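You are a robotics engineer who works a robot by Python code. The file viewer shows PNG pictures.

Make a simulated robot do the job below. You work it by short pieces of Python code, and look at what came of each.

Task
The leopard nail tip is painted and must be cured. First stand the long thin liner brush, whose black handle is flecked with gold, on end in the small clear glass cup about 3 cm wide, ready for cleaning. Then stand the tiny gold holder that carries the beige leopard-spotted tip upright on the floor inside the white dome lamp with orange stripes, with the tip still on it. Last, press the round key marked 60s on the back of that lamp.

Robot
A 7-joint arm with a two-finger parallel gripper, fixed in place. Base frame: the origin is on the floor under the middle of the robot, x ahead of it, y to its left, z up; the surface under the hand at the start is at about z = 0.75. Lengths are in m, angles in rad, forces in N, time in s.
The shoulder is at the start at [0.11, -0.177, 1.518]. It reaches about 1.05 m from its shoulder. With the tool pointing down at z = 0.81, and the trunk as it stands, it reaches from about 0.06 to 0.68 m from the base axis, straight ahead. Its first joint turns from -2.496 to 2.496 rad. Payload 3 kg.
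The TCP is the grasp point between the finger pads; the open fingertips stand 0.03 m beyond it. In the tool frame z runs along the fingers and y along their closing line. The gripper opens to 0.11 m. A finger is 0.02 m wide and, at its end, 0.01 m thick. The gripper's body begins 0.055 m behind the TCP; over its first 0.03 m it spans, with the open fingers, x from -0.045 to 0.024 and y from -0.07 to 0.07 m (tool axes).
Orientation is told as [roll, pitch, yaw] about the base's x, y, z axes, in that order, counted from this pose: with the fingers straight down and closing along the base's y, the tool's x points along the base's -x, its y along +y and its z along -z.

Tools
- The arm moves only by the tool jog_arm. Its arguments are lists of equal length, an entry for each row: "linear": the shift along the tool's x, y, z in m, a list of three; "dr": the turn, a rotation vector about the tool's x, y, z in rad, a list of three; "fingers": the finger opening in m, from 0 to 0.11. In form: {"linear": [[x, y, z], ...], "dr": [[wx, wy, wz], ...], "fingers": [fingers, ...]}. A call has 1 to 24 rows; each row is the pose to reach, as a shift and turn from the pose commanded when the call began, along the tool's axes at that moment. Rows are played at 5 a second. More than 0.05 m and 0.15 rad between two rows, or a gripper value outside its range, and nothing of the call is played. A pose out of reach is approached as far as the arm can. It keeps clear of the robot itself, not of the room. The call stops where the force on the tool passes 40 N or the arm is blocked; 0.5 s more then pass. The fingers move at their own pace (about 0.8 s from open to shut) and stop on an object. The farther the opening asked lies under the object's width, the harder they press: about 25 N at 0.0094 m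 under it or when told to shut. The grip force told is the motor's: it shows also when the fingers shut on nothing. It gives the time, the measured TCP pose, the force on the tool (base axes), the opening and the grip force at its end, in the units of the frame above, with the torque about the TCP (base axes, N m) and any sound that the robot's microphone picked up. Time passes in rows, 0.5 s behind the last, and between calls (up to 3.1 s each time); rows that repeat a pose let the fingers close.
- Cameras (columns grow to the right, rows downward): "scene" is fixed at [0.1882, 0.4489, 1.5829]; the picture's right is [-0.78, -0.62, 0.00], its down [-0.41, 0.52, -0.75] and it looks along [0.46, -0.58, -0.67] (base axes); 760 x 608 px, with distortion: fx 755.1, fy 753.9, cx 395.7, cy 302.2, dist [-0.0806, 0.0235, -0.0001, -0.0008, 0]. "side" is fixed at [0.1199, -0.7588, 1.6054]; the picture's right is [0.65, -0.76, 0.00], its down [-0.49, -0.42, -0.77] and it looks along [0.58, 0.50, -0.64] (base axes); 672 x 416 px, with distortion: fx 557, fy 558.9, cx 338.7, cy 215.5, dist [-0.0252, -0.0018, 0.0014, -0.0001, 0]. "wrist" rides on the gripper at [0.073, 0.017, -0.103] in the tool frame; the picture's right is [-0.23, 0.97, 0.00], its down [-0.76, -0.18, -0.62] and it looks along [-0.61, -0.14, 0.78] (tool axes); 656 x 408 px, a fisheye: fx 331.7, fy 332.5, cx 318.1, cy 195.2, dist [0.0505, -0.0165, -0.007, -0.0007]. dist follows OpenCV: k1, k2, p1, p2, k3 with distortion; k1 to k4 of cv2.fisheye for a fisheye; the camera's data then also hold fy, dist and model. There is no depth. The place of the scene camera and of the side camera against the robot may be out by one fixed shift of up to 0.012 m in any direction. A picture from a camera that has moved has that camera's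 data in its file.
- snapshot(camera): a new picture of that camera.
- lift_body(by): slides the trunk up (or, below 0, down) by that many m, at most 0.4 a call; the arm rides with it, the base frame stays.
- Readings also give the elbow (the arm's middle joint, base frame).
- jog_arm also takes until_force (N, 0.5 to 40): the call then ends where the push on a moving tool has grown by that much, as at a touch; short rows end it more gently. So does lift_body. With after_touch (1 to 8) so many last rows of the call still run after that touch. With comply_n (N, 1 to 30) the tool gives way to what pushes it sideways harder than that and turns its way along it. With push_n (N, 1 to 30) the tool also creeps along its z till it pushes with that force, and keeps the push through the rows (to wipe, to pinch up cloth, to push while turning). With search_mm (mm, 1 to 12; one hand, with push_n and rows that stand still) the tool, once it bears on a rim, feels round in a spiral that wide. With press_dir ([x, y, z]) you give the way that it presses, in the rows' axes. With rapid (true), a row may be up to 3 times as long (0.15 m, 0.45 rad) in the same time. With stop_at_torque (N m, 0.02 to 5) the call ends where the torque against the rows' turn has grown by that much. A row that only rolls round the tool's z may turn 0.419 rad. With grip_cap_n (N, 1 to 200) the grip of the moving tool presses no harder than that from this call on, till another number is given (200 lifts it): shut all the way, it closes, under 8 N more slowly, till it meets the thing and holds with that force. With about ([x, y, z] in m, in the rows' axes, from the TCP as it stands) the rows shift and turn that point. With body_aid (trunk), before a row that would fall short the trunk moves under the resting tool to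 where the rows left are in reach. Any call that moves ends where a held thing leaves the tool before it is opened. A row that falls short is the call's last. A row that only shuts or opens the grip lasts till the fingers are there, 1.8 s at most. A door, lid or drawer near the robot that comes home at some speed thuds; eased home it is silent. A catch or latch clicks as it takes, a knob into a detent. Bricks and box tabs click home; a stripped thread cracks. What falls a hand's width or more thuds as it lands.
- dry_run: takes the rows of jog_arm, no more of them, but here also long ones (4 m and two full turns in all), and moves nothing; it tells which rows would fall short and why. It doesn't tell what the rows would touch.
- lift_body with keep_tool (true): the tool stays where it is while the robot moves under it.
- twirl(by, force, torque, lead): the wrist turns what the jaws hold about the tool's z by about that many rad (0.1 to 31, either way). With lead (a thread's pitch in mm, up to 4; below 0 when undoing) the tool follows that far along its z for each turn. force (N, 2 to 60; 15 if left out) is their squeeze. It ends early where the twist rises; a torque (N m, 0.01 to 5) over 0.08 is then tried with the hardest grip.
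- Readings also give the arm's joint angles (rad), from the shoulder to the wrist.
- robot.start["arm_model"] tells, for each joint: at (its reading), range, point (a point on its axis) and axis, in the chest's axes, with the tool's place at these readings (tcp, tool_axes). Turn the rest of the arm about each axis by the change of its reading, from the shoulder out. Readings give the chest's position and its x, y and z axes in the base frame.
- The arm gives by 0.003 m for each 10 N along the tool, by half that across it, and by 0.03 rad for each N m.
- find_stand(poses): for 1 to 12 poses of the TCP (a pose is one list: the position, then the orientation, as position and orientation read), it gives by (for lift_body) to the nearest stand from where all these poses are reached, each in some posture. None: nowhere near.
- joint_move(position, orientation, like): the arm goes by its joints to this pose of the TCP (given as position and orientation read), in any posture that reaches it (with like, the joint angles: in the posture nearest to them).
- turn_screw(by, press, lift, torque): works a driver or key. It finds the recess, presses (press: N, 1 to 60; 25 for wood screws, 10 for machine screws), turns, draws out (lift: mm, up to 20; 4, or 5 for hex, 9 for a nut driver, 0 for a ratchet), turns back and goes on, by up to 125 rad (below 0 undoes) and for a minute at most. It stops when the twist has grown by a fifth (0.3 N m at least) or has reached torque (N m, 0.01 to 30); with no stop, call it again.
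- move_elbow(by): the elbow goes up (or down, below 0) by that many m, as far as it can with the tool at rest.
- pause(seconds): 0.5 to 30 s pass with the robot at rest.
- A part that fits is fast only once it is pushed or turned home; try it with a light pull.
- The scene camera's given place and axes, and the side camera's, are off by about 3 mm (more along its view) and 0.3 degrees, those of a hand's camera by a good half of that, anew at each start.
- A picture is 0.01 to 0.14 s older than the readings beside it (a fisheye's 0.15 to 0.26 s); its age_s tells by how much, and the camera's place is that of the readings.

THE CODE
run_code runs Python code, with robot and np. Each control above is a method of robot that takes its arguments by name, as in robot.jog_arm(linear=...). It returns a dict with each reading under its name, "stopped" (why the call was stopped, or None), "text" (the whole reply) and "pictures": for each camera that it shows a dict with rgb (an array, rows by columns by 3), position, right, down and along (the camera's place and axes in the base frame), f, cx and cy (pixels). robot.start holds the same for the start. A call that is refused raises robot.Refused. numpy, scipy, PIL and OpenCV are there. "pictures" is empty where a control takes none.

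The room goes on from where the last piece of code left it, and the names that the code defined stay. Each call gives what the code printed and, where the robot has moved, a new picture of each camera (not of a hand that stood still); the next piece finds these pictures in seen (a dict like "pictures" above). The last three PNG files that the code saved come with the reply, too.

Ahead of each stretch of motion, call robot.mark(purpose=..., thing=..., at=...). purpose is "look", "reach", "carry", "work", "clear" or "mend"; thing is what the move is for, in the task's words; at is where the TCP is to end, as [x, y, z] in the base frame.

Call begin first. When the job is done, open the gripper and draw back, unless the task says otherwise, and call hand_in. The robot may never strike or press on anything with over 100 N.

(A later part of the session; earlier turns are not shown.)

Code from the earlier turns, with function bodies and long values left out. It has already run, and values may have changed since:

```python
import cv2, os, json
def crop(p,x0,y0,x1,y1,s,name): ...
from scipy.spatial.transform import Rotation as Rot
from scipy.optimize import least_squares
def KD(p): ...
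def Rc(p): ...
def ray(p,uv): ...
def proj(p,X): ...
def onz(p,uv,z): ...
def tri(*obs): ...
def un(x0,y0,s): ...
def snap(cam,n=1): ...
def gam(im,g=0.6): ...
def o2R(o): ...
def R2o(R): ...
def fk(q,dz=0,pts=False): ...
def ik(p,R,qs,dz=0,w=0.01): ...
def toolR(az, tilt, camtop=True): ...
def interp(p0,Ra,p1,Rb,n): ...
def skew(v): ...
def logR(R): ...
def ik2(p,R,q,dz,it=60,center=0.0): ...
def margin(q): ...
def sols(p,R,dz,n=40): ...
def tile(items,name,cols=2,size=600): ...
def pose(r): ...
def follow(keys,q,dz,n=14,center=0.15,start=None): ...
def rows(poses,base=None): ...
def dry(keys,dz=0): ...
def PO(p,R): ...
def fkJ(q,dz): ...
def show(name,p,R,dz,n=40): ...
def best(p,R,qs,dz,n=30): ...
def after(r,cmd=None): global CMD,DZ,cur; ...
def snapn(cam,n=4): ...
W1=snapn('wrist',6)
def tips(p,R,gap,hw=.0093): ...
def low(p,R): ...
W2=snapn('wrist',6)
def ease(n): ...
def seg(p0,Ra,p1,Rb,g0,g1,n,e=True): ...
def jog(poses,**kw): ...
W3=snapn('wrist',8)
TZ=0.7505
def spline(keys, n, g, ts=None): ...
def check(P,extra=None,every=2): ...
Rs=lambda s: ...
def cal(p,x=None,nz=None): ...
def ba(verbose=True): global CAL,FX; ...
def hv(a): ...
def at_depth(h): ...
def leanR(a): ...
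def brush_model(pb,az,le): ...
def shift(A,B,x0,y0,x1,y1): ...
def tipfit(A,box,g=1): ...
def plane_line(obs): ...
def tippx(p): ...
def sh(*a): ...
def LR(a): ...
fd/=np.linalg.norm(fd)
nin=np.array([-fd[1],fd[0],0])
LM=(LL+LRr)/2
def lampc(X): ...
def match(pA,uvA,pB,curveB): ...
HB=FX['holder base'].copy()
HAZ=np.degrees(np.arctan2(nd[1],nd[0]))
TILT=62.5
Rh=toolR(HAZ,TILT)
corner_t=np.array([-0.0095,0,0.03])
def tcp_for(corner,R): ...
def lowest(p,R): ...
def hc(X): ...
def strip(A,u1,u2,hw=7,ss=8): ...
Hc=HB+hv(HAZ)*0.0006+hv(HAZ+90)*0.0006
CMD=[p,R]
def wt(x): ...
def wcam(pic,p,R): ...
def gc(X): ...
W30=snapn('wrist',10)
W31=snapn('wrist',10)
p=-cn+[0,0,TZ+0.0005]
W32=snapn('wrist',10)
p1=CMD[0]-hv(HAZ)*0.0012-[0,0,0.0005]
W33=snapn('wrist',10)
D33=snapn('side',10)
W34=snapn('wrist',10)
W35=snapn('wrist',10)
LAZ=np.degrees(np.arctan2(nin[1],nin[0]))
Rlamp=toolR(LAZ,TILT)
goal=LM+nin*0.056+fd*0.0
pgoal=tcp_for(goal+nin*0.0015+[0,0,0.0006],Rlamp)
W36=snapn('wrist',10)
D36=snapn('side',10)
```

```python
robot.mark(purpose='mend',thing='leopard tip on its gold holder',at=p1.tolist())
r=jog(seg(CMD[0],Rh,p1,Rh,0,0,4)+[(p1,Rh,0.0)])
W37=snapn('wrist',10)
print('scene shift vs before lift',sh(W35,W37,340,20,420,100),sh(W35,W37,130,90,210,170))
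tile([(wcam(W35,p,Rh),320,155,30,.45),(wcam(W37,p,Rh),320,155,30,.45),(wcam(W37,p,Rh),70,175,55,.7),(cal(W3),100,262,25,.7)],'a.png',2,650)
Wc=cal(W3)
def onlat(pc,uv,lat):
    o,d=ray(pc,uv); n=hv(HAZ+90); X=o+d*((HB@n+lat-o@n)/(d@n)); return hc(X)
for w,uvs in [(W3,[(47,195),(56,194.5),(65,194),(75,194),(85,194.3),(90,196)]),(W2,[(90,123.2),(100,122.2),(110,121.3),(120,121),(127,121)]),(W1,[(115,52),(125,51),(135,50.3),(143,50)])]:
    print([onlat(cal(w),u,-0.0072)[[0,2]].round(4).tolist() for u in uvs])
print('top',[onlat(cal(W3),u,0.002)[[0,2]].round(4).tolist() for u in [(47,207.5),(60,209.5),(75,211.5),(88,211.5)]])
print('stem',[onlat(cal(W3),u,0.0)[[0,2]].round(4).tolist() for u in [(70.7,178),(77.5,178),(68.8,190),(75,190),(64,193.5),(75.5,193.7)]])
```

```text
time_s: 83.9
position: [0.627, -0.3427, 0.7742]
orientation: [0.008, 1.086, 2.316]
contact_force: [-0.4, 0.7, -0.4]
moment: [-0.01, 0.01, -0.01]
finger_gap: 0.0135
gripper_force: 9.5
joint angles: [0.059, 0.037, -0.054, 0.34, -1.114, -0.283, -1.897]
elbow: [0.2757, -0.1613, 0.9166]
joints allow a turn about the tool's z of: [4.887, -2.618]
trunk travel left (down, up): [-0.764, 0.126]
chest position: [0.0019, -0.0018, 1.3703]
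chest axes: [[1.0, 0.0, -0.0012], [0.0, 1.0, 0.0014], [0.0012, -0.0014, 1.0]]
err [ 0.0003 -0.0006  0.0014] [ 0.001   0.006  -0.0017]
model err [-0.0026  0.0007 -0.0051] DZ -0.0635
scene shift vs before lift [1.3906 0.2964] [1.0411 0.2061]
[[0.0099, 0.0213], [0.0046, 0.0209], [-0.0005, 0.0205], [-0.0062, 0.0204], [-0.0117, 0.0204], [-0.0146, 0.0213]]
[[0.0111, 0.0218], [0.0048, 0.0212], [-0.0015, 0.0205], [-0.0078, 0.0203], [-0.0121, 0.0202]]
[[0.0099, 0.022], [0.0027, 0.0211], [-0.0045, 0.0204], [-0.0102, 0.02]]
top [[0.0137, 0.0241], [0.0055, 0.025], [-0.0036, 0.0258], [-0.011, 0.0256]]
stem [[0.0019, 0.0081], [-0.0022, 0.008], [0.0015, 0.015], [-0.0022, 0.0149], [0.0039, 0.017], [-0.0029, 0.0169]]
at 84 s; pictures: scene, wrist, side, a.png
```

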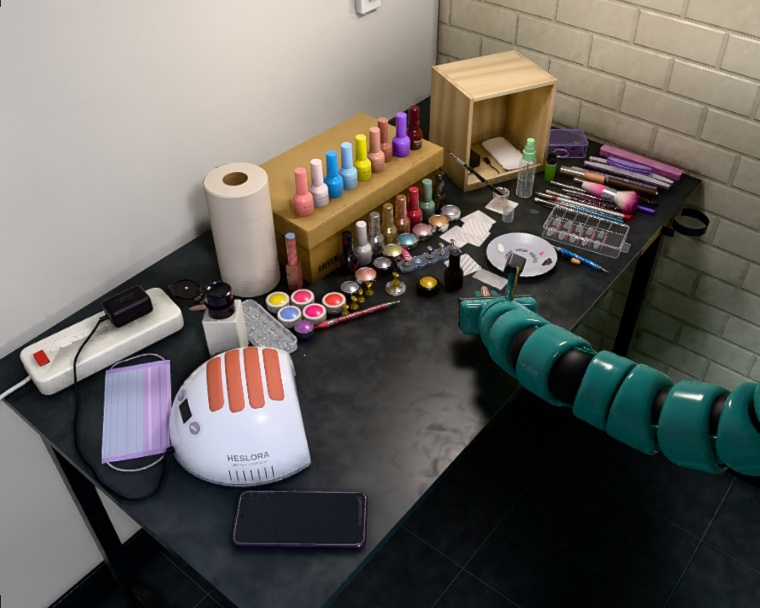

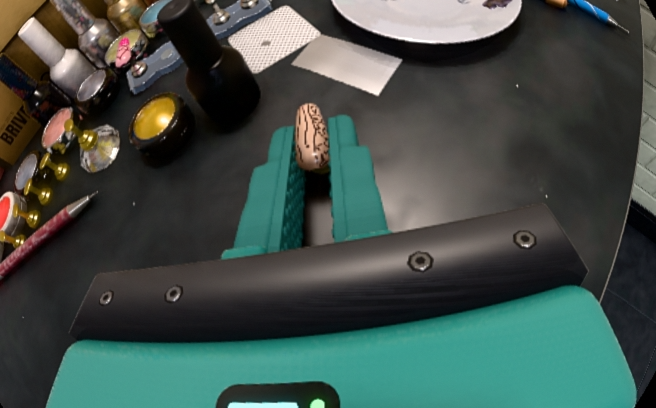

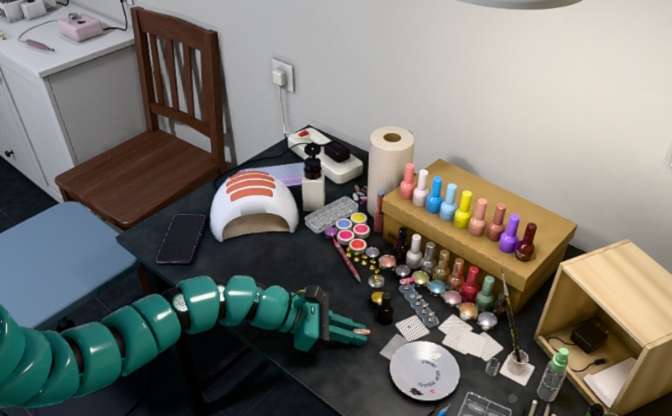

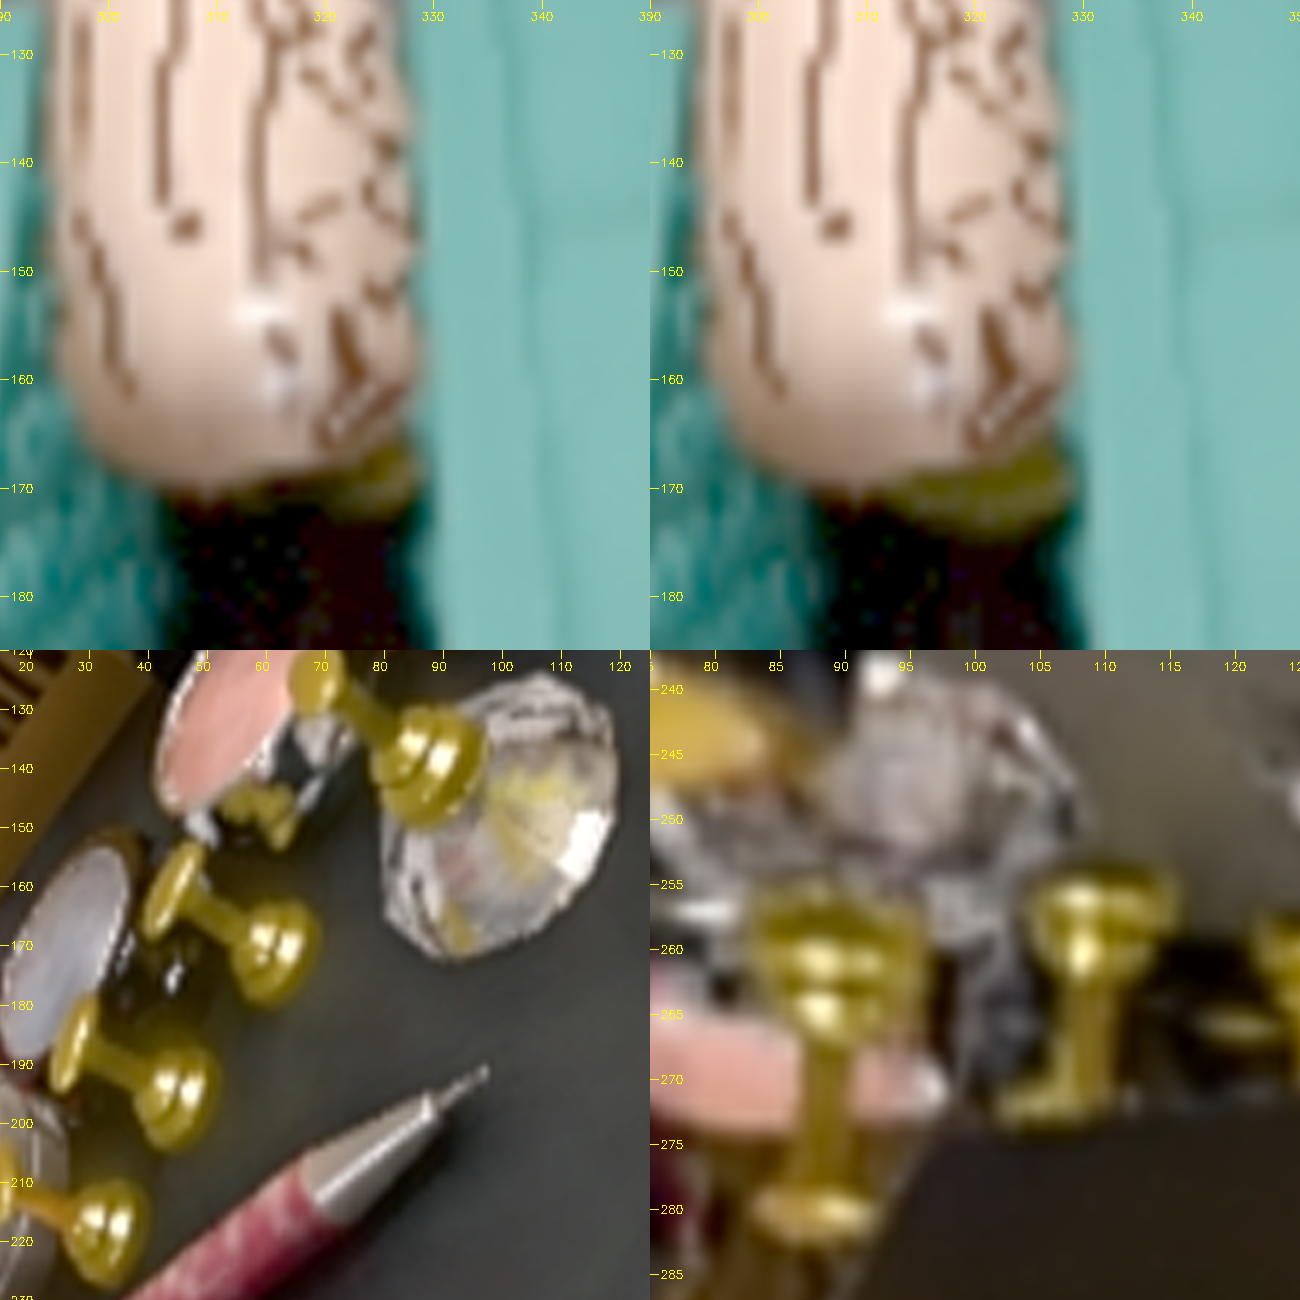

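```python
W38=snapn('wrist',30)
def yel(w):
    im=w['rgb'].astype(float); y=((im[...,0]+im[...,1])/2-im[...,2]); y=np.clip(y,0,None)
    q=dict(w); q['rgb']=np.repeat(np.clip(y*6,0,255)[...,None],3,2).astype(np.uint8); return q
items=[]
for w in (W33,W35,W36,W38): items+=[(w,319,168,14,.35)]
for w in (W33,W35,W36,W38): items+=[(yel(w),319,168,14,.7)]
tile(items,'a.png',4,390)
for nm,w in (('36',W36),('37',W37),('38',W38)): print(nm,'table shift vs 35',sh(W35,w,340,20,420,100),sh(W35,w,130,90,210,170),'nail',sh(W35,w,298,125,326,165))
for w in (W33,W35,W36,W38): print(np.round(w['rgb'][168:180,320:324].astype(float).mean(1)[:,1]))
```

```text
36 table shift vs 35 [0.4739 1.8536] [1.8629 1.3104] nail [-0.0013  0.0058]
37 table shift vs 35 [1.3906 0.2964] [1.0411 0.2061] nail [ 0.0036 -0.0118]
38 table shift vs 35 [1.3841 0.3075] [1.0605 0.2168] nail [ 0.002 -0.009]
[20.  8.  6.  7.  4.  0.  0.  0.  0.  0.  0.  0.]
[16.  8.  7.  6.  4.  1.  0.  0.  0.  0.  0.  0.]
[24. 21. 21. 19. 18. 16.  7.  2.  0.  0.  0.  0.]
[24. 20. 20. 23. 21. 16.  6.  1.  0.  0.  0.  0.]
at 84 s; pictures: a.png
```

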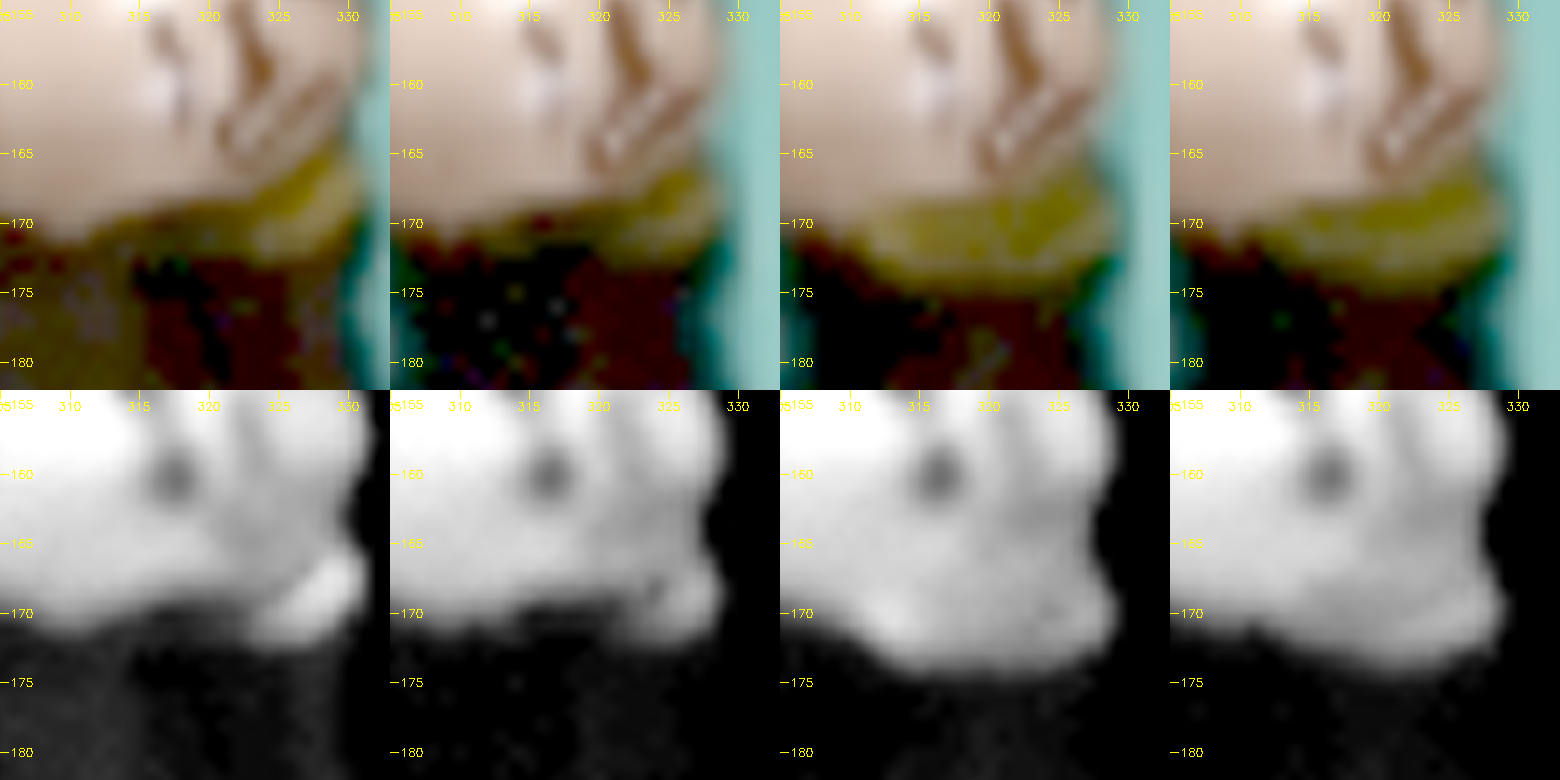

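```python
robot.mark(purpose='carry',thing='gold holder with the leopard tip',at=pgoal.tolist())
r=jog(seg(p1,Rh,p1+[0,0,0.009],Rh,0,0,4)+[(p1+[0,0,0.009],Rh,0.0)])
W39=snapn('wrist',20); D39=snapn('side',10)
print('table shift vs 35',sh(W35,W39,340,20,420,100))
tile([(W36,319,168,20,.4),(W39,319,168,20,.4),(cal(D33),357,336,18,.6),(cal(D39),357,336,18,.6)],'a.png',2,650)
```

```text
time_s: 85.0
position: [0.6267, -0.3424, 0.7828]
orientation: [0.005, 1.085, 2.316]
contact_force: [-0.6, 0.4, 0.5]
moment: [-0.03, -0.03, 0.02]
finger_gap: 0.0135
gripper_force: 8.8
joint angles: [0.059, 0.033, -0.058, 0.353, -1.091, -0.288, -1.939]
elbow: [0.2719, -0.1572, 0.9193]
joints allow a turn about the tool's z of: [4.887, -1.92]
trunk travel left (down, up): [-0.764, 0.126]
chest position: [0.0019, -0.0018, 1.3703]
chest axes: [[1.0, 0.0, -0.0012], [0.0, 1.0, 0.0014], [0.0012, -0.0014, 1.0]]
err [ 0.     -0.0003  0.001 ] [0.0027 0.0057 0.0009]
model err [-0.0023  0.0015 -0.0037] DZ -0.0635
table shift vs 35 [-0.1063 10.2082]
at 85 s; pictures: scene, wrist, side, a.png
```

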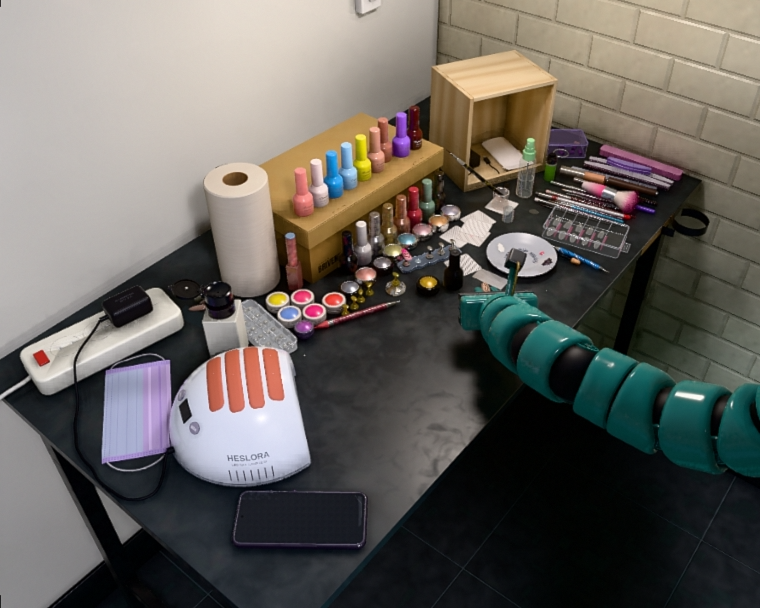

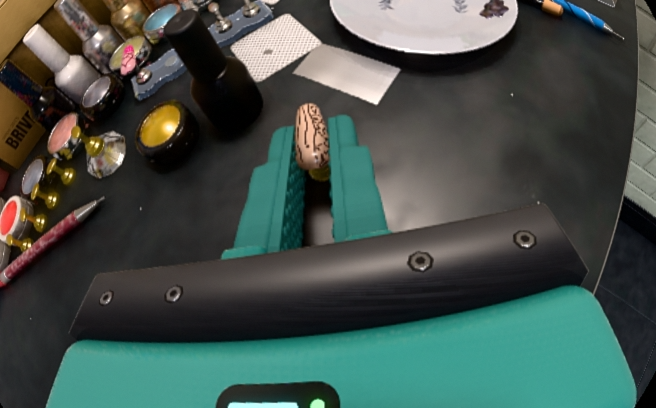

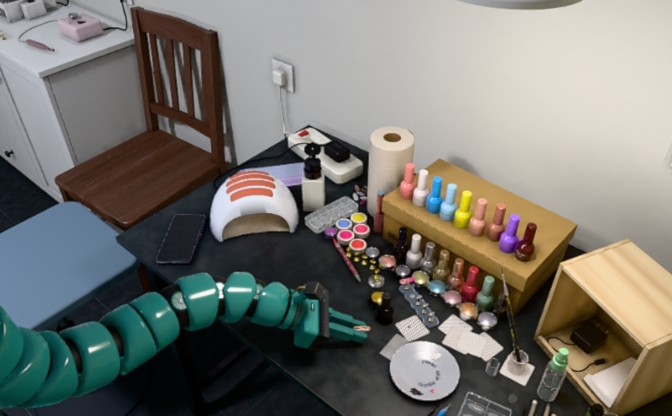

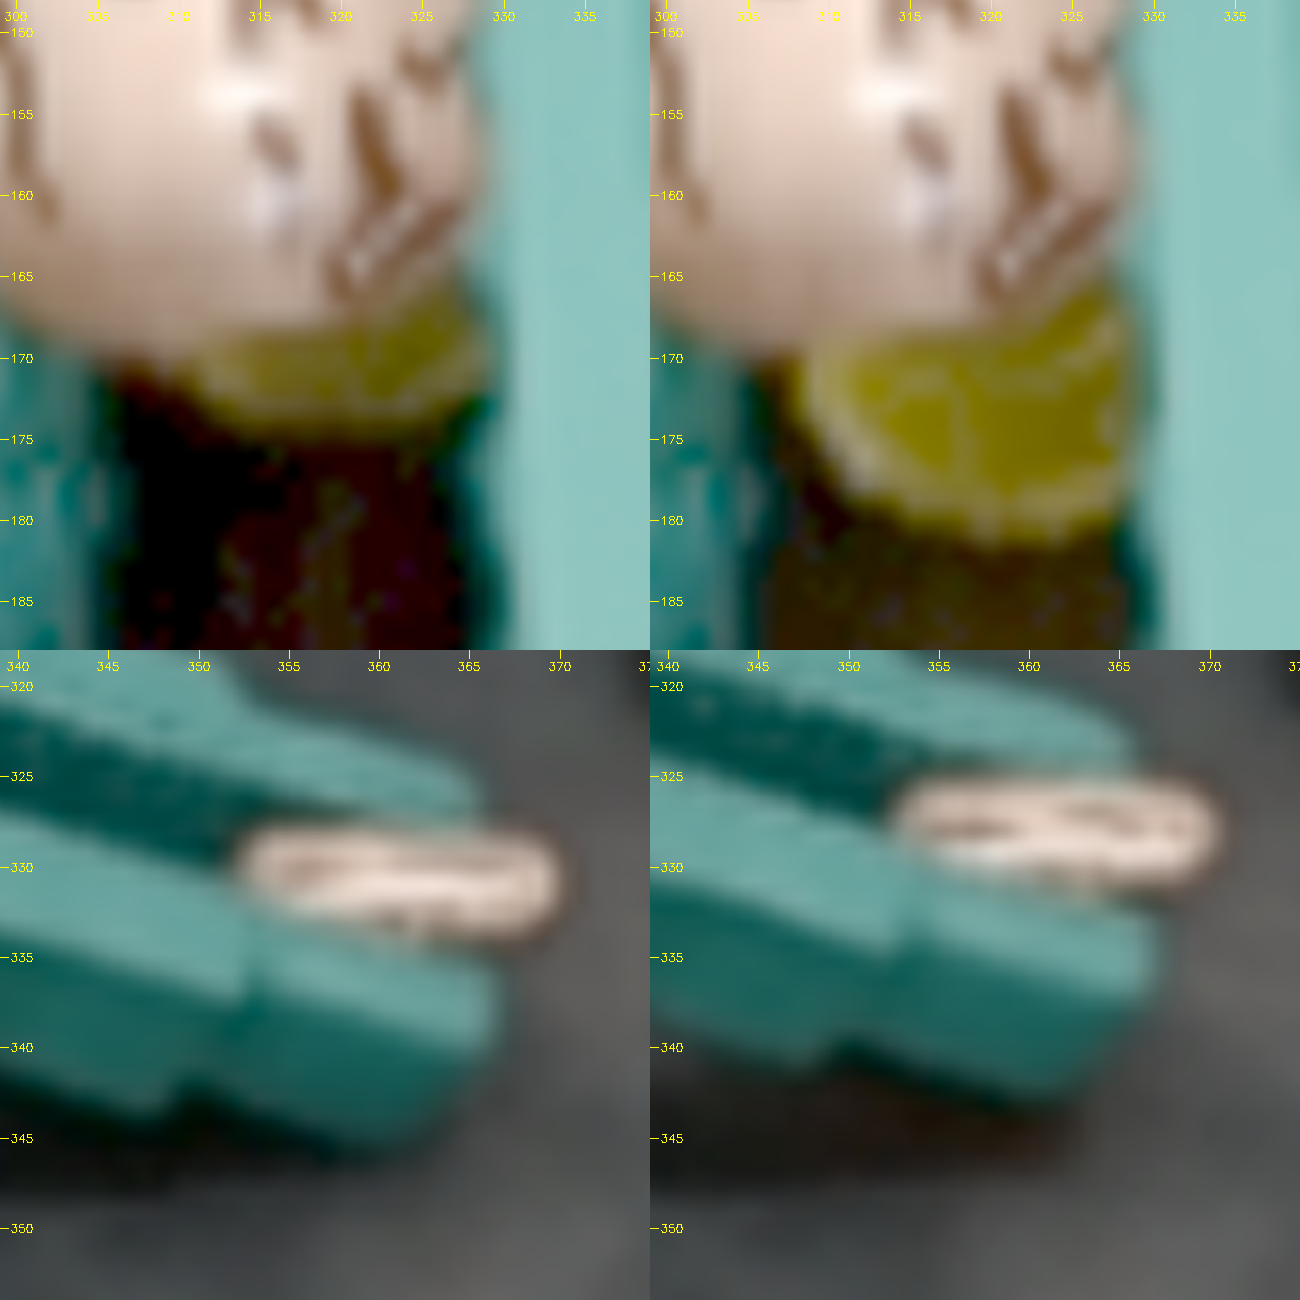

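```python
def egomotion(A,B,pA,RA,zs=0.755):
    g=lambda w:cv2.cvtColor(gam(w['rgb'],.6),cv2.COLOR_RGB2GRAY)
    a,b=g(A),g(B); m=np.zeros_like(a); m[5:105,230:620]=255; m[80:260,5:200]=255; m[95:200,260:365]=0
    f0=cv2.goodFeaturesToTrack(a,150,0.02,6,mask=m); f1,st,er=cv2.calcOpticalFlowPyrLK(a,b,f0,None,winSize=(15,15),maxLevel=3)
    ok=st.ravel()==1; f0=f0[ok,0]; f1=f1[ok,0]
    X=np.array([onz(wcam(A,pA,RA),tuple(u),zs) for u in f0])
    def f(x):
        R=Rot.from_rotvec(x[3:]).as_matrix()@RA
        return np.r_[(proj(wcam(B,pA+x[:3],R),X)-f1).ravel()/.25,x[3:]/.004]
    s=least_squares(f,np.zeros(6),loss='cauchy',x_scale=.001)
    return s.x
p35=tcp_for(np.r_[Hc[:2],TZ+0.0006]+hv(HAZ)*0.0015,Rh)
def rel(A,B,pA=None,RA=None,az=None):
    pA=p35 if pA is None else pA; RA=Rh if RA is None else RA; az=HAZ if az is None else az
    x=egomotion(A,B,pA,RA); d=x[:3]+np.cross(x[3:],RA@np.array([0.005,0,.025]))
    return np.round(np.array([d@hv(az),d@hv(az+90),d[2]])*1000,2),np.round(np.degrees(x[3:]),2)
for nm,w in (('30',W30),('32',W32),('36',W36),('38',W38),('39',W39)): print(nm,rel(W35,w))
robot.mark(purpose='mend',thing='leopard tip on its gold holder',at=p1.tolist())
pdn=p1-hv(HAZ+90)*0.0005
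r=jog(seg(CMD[0],Rh,pdn,Rh,0,0,6)+[(pdn,Rh,0.0)]*2)
W40=snapn('wrist',20); print('40',rel(W35,W40))
tile([(W35,319,160,30,.4),(W40,319,160,30,.4)],'a.png',2,650)
```

```text
30 (array([-1.23,  0.42, -0.69]), array([ 0.08, -0.02,  0.05]))
32 (array([ 1.8 , -0.23,  0.23]), array([-0.16, -0.18, -0.02]))
36 (array([0.04, 0.15, 1.43]), array([ 0.04, -0.05,  0.02]))
38 (array([0.32, 0.62, 0.07]), array([ 0.02, -0.03,  0.03]))
39 (array([ 0.12, -0.46,  7.02]), array([-0.01, -0.35, -0.03]))
time_s: 86.7
position: [0.6279, -0.342, 0.7734]
orientation: [0.005, 1.085, 2.316]
contact_force: [-0.3, -0.2, 1.2]
mean force: [-0.2, -0.07, 0.08]
moment: [0.01, 0.0, -0.01]
finger_gap: 0.0135
gripper_force: 9.6
joint angles: [0.054, 0.037, -0.052, 0.34, -1.112, -0.284, -1.894]
elbow: [0.2739, -0.1575, 0.9164]
joints allow a turn about the tool's z of: [4.887, -2.618]
trunk travel left (down, up): [-0.764, 0.126]
chest position: [0.0019, -0.0018, 1.3703]
chest axes: [[1.0, 0.0, -0.0012], [0.0, 1.0, 0.0014], [0.0012, -0.0014, 1.0]]
err [0.0016 0.0005 0.0006] [0.0027 0.0057 0.0009]
model err [-0.0035  0.0007 -0.0043] DZ -0.0635
40 (array([ 0.34,  0.57, -0.3 ]), array([ 0.05, -0.01,  0.05]))
at 87 s; pictures: scene, wrist, side, a.png
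```

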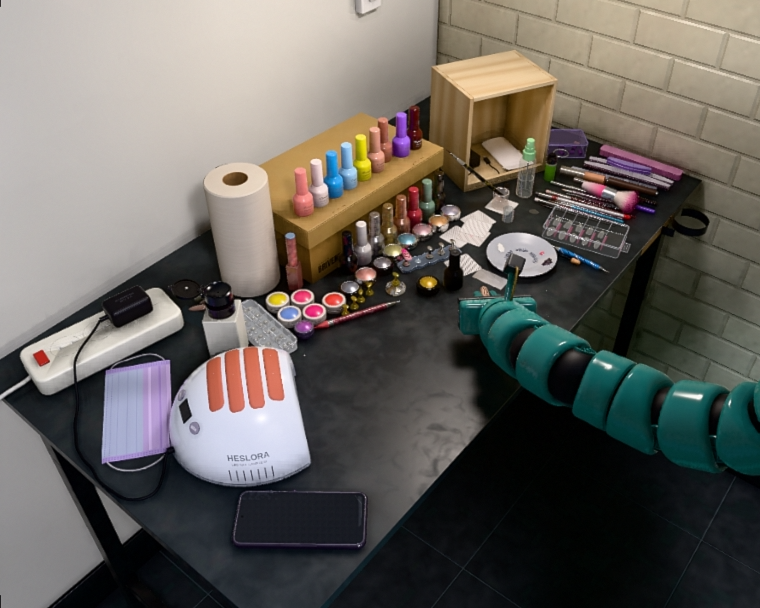

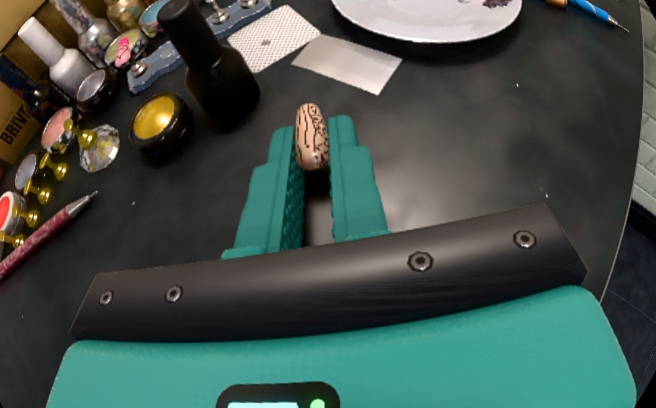

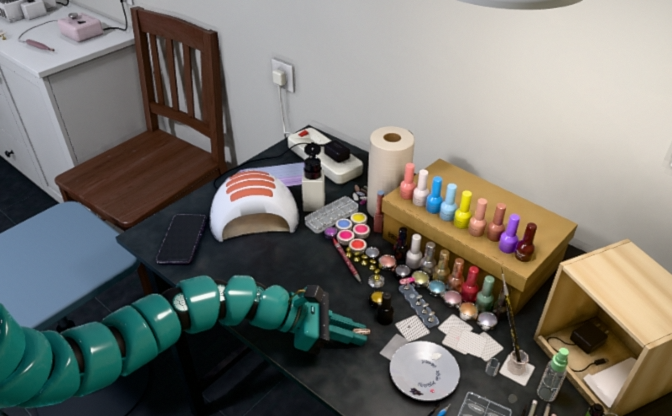

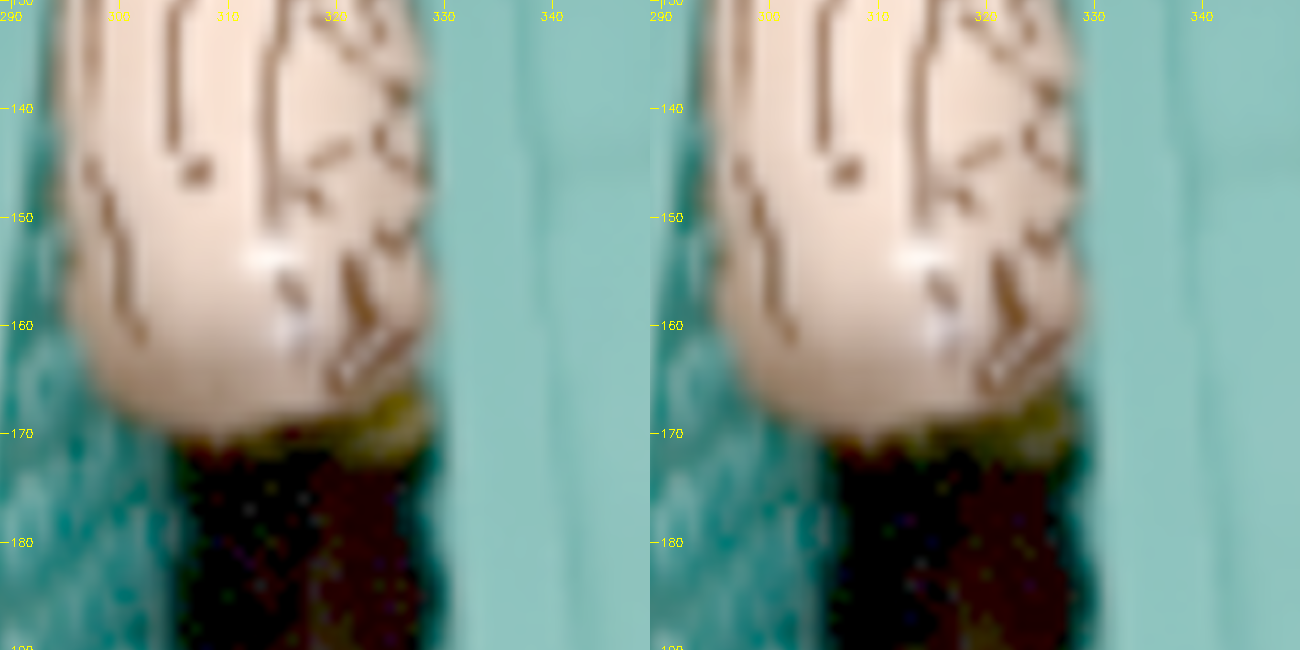

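```python
import inspect
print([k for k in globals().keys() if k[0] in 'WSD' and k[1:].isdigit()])
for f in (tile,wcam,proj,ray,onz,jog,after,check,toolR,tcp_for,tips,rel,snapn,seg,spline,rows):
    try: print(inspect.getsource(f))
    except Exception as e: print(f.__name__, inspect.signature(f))
print(CMD, corner_t)
from PIL import Image
def crop(pic,x0,y0,x1,y1,k=8,g=0.8):
    a=pic['rgb'][y0:y1,x0:x1].astype(float)/255
    return Image.fromarray((255*a**g).astype('uint8')).resize(((x1-x0)*k,(y1-y0)*k),Image.BICUBIC)
ims=[crop(W,262,80,362,200,5) for W in (W33,W34,W35) ] if 'W33' in globals() else [crop(W35,262,80,362,200,5)]
o=Image.new('RGB',(sum(i.width for i in ims),ims[0].height)); x=0
for i in ims: o.paste(i,(x,0)); x+=i.width
o.save('a.png')
```

```text
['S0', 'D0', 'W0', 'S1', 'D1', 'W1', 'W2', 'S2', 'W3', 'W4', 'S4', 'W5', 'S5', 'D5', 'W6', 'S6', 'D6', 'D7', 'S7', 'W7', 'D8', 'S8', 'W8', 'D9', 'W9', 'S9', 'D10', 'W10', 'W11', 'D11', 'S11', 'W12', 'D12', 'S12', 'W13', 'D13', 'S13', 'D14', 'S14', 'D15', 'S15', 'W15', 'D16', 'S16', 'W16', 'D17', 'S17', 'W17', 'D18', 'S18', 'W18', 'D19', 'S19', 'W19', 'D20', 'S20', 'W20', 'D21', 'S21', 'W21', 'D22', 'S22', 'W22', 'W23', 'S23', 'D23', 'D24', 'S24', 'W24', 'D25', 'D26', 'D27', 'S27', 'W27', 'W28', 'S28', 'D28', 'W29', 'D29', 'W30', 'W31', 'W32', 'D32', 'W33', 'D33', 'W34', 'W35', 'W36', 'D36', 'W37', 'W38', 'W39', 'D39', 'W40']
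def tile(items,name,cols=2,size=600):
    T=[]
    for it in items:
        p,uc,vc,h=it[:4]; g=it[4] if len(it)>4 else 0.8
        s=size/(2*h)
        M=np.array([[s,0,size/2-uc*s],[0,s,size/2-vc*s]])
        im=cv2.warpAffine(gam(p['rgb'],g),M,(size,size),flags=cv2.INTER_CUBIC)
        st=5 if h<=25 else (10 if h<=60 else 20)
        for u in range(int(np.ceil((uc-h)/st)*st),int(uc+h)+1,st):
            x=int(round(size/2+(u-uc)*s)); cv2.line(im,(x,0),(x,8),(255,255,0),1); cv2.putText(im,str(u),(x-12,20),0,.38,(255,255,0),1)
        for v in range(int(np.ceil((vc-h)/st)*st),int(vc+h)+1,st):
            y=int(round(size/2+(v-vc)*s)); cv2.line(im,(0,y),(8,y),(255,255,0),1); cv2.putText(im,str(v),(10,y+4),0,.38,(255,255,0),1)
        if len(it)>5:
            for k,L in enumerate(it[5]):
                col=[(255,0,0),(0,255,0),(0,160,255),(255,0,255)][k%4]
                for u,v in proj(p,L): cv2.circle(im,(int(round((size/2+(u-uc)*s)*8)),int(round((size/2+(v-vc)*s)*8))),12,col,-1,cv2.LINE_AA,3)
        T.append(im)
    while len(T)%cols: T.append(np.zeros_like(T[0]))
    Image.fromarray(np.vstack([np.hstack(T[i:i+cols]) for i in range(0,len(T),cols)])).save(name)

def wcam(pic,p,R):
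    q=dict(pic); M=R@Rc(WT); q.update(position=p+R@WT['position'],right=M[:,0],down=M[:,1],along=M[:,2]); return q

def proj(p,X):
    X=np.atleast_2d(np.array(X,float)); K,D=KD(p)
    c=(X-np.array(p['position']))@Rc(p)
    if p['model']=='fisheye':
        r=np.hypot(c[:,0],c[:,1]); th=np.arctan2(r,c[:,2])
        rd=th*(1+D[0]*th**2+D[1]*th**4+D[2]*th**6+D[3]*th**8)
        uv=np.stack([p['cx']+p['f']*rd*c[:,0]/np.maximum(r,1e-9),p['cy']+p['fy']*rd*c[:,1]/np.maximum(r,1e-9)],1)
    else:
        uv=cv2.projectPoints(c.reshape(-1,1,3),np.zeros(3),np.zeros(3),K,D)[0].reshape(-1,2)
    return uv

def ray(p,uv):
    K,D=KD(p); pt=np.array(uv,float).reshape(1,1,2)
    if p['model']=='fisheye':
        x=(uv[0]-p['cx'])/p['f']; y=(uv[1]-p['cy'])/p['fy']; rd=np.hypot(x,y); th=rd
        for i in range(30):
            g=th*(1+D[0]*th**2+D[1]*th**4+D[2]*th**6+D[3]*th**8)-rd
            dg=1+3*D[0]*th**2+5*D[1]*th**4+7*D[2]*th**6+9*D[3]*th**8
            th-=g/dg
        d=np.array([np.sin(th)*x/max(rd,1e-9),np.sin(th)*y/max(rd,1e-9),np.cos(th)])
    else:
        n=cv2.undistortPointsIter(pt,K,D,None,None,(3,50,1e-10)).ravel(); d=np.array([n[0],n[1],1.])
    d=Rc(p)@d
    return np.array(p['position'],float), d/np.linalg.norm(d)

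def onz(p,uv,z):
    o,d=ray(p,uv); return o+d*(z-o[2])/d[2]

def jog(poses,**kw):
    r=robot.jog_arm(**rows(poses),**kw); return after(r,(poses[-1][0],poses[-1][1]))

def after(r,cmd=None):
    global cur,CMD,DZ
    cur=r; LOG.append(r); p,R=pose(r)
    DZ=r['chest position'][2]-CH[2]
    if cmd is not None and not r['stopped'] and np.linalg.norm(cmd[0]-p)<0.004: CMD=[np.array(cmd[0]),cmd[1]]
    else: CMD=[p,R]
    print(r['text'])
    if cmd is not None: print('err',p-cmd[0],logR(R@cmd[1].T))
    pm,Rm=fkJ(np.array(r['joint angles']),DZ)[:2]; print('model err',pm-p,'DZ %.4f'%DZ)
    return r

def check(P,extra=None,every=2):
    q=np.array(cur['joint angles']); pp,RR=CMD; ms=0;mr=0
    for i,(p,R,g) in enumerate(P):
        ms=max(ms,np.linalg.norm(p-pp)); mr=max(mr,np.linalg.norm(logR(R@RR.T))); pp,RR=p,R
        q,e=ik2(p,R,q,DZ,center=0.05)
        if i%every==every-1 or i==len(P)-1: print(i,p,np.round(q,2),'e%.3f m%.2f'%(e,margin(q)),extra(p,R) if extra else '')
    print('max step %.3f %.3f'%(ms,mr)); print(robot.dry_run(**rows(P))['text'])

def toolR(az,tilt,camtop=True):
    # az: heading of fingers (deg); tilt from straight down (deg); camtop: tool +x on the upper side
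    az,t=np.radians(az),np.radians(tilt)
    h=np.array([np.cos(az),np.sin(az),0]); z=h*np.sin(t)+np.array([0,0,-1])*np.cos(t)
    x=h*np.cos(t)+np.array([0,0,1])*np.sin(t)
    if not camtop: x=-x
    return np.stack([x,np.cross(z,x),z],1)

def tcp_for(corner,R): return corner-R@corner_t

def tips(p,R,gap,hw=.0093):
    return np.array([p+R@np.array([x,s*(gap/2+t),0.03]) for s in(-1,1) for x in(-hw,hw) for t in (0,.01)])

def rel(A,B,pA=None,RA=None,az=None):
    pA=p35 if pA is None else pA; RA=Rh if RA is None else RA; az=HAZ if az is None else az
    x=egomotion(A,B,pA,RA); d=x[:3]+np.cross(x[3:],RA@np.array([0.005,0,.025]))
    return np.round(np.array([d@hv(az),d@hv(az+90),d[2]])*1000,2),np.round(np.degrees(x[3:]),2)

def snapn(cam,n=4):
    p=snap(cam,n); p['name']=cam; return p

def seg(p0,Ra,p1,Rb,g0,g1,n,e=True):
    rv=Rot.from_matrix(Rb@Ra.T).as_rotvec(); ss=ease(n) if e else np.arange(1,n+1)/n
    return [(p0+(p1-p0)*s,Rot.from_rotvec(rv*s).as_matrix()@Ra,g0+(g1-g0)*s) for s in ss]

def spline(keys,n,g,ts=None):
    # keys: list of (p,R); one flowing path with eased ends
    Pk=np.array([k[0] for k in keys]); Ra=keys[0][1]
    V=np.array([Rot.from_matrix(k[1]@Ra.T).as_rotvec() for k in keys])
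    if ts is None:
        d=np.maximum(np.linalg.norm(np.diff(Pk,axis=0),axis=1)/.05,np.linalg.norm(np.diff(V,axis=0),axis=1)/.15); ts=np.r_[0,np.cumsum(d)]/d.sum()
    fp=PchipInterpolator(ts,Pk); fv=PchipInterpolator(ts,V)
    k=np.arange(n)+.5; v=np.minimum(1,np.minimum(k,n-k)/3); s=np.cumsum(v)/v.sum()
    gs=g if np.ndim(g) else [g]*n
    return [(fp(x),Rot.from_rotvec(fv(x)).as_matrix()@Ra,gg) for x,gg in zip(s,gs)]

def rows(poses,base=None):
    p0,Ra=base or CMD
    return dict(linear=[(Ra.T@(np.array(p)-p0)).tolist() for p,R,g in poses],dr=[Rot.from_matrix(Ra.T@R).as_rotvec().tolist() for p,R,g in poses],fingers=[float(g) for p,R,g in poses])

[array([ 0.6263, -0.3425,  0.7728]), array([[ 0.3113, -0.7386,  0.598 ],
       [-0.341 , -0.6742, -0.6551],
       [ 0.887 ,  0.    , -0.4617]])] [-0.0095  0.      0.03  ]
at 87 s; pictures: a.png
```

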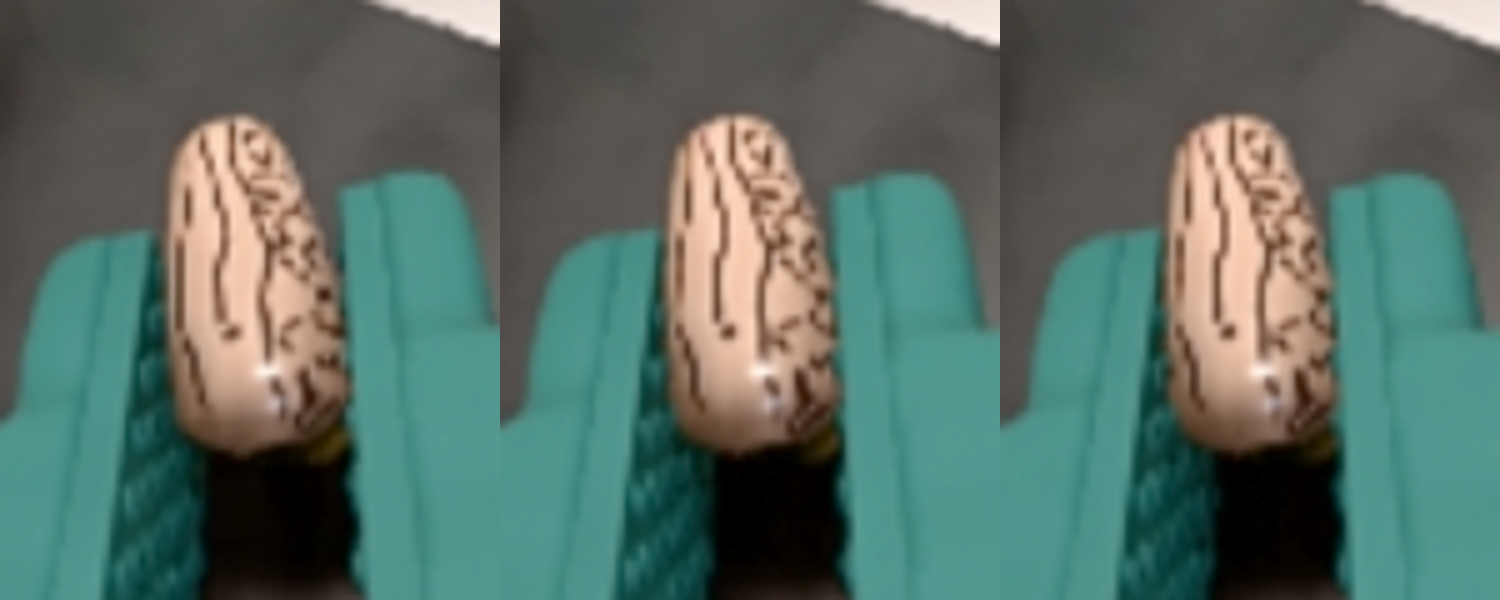

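```python
for n in ('W28','W29','W30','W31','W32','W36','W37','W38','W39','W40'):
    W=globals()[n]; print(n,np.round(W['position'],4),np.round(proj(W,[HB[0],HB[1],TZ+0.012])[0],1))
its=[]
for n in ('W29','W30','W31','W32','W38','W39'):
    W=globals()[n]; u,v=proj(W,[HB[0],HB[1],TZ+0.014])[0]; its.append((W,u,v,45 if n>='W32' else 35,0.7))
tile(its,'a.png',3,520)
```

```text
W28 [ 0.5511 -0.2855  0.9124] [321.9 120.6]
W29 [ 0.5771 -0.3106  0.8894] [321.7 153.2]
W30 [ 0.5757 -0.3095  0.8851] [318.7 145.8]
W31 [ 0.5763 -0.311   0.8857] [317.9 150.8]
W32 [ 0.5763 -0.3111  0.8857] [317.7 150.9]
W36 [ 0.5759 -0.3101  0.8892] [319. 151.]
W37 [ 0.5754 -0.3125  0.8865] [314.7 151.1]
W38 [ 0.5754 -0.3125  0.8865] [314.7 151.1]
W39 [ 0.5758 -0.3108  0.8951] [321.  158.3]
W40 [ 0.5772 -0.3107  0.8864] [319.6 150. ]
at 87 s; pictures: a.png
```

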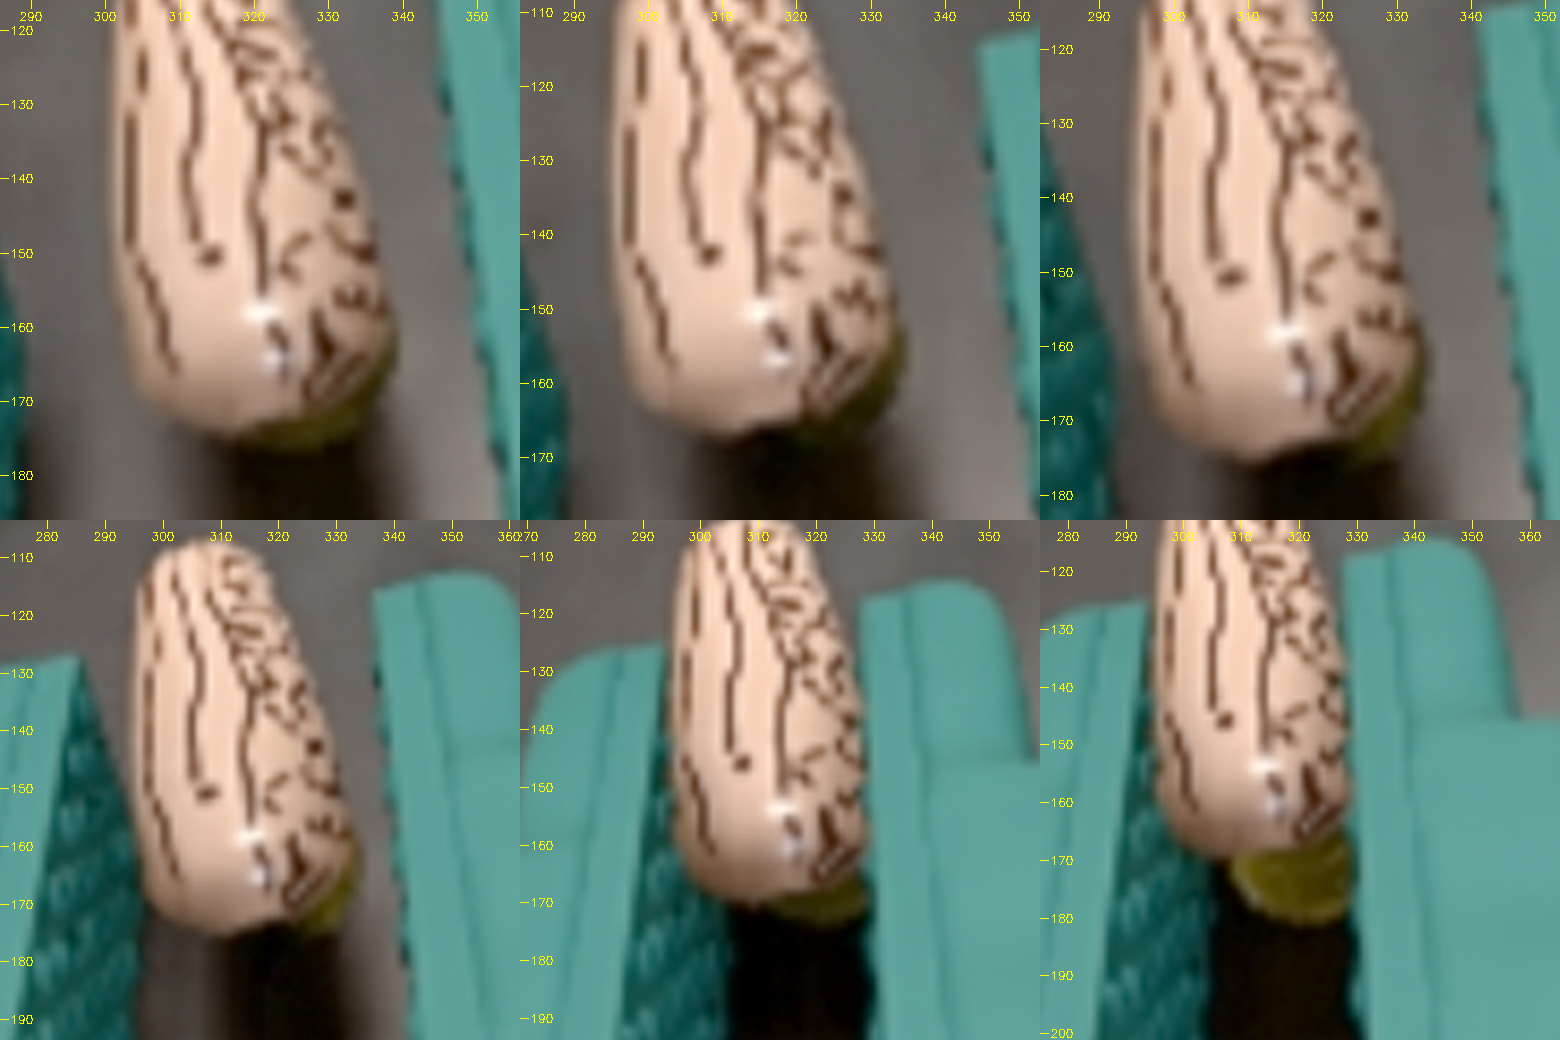

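```python
from scipy.ndimage import map_coordinates
def outline(W,z):
    a=W['rgb'].astype(float); red=a[...,0]
    out=[]
    # seed
    m=((a[...,0]>140)&(a[...,0]-a[...,2]>25)).astype('uint8'); m[:80]=0; m[200:]=0; m[:,:280]=0; m[:,345:]=0
    m=cv2.morphologyEx(m,cv2.MORPH_CLOSE,np.ones((7,7),'uint8'))
    ch=a[...,0]-a[...,1]
    for v in range(95,182,2):
        us=np.where(m[v])[0]
        if len(us)<4: continue
        uu=np.arange(us[0]-5,us[-1]+6,0.1); c=map_coordinates(ch,[np.full_like(uu,v),uu],order=1)
        ok=np.where(c>14)[0]
        if len(ok)==0: continue
        L=onz(W,(uu[ok[0]],v),z); Rr=onz(W,(uu[ok[-1]],v),z)
        f=lambda X:((X[:2]-HB[:2])@hv(HAZ)[:2]*1000,(X[:2]-HB[:2])@hv(HAZ+90)[:2]*1000)
        out.append((v,*f(L),*f(Rr)))
    return np.array(out)
HB=np.array(HB)
for W in (W31,W32):
    o=outline(W,TZ+0.0208)
    ss=np.arange(-14,18,2.)
    l=np.interp(ss,o[::-1,1],o[::-1,2]); r=np.interp(ss,o[::-1,3],o[::-1,4])
    print(np.round(np.c_[ss,l,r,l-r],1).T)
its=[]
for n in ('W23','W24','W27','W28'):
    W=globals()[n]; u,v=proj(W,[HB[0],HB[1],TZ+0.014])[0]; print(n,W['position'],u,v); its.append((W,u,v,40,0.6))
for n in ('D32','S28'):
    W=globals()[n]; u,v=proj(cal(W),[HB[0],HB[1],TZ+0.014])[0]; its.append((W,u,v,20,0.7))
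tile(its,'a.png',3,520)
```

```text
[[-14.  -12.  -10.   -8.   -6.   -4.   -2.    0.    2.    4.    6.    8.
   10.   12.   14.   16. ]
 [  3.4   5.7   7.4   7.9   8.6   8.6   8.6   8.6   8.5   8.4   8.3   8.
    7.8   7.5   7.2   6.5]
 [ -2.3  -4.4  -6.7  -6.8  -6.5  -6.6  -6.4  -6.2  -5.8  -5.5  -5.1  -4.8
   -4.4  -3.9  -3.5  -2.5]
 [  5.7  10.2  14.1  14.7  15.2  15.2  15.   14.9  14.3  13.8  13.4  12.8
   12.2  11.4  10.7   9.1]]
[[-14.  -12.  -10.   -8.   -6.   -4.   -2.    0.    2.    4.    6.    8.
   10.   12.   14.   16. ]
 [  4.3   4.3   7.3   7.7   8.2   8.3   8.4   8.4   8.4   8.3   8.2   8.
    7.8   7.4   7.1   6.5]
 [ -2.   -4.2  -6.9  -6.8  -6.6  -6.6  -6.5  -6.3  -5.9  -5.6  -5.2  -4.9
   -4.4  -3.9  -3.6  -2.7]
 [  6.4   8.6  14.2  14.5  14.8  14.9  14.9  14.7  14.3  13.9  13.4  12.9
   12.2  11.3  10.7   9.2]]
W23 [ 0.7292 -0.5337  0.9938] 210.48594606176442 554.9471484971525
W24 [ 0.7614 -0.4898  0.977 ] 191.75801732485488 575.9514066821439
W27 [ 0.7778 -0.4628  0.9573] 192.03799693312584 592.1777040558127
W28 [ 0.5511 -0.2855  0.9124] 321.1886185558942 118.5340562936877
at 87 s; pictures: a.png
```

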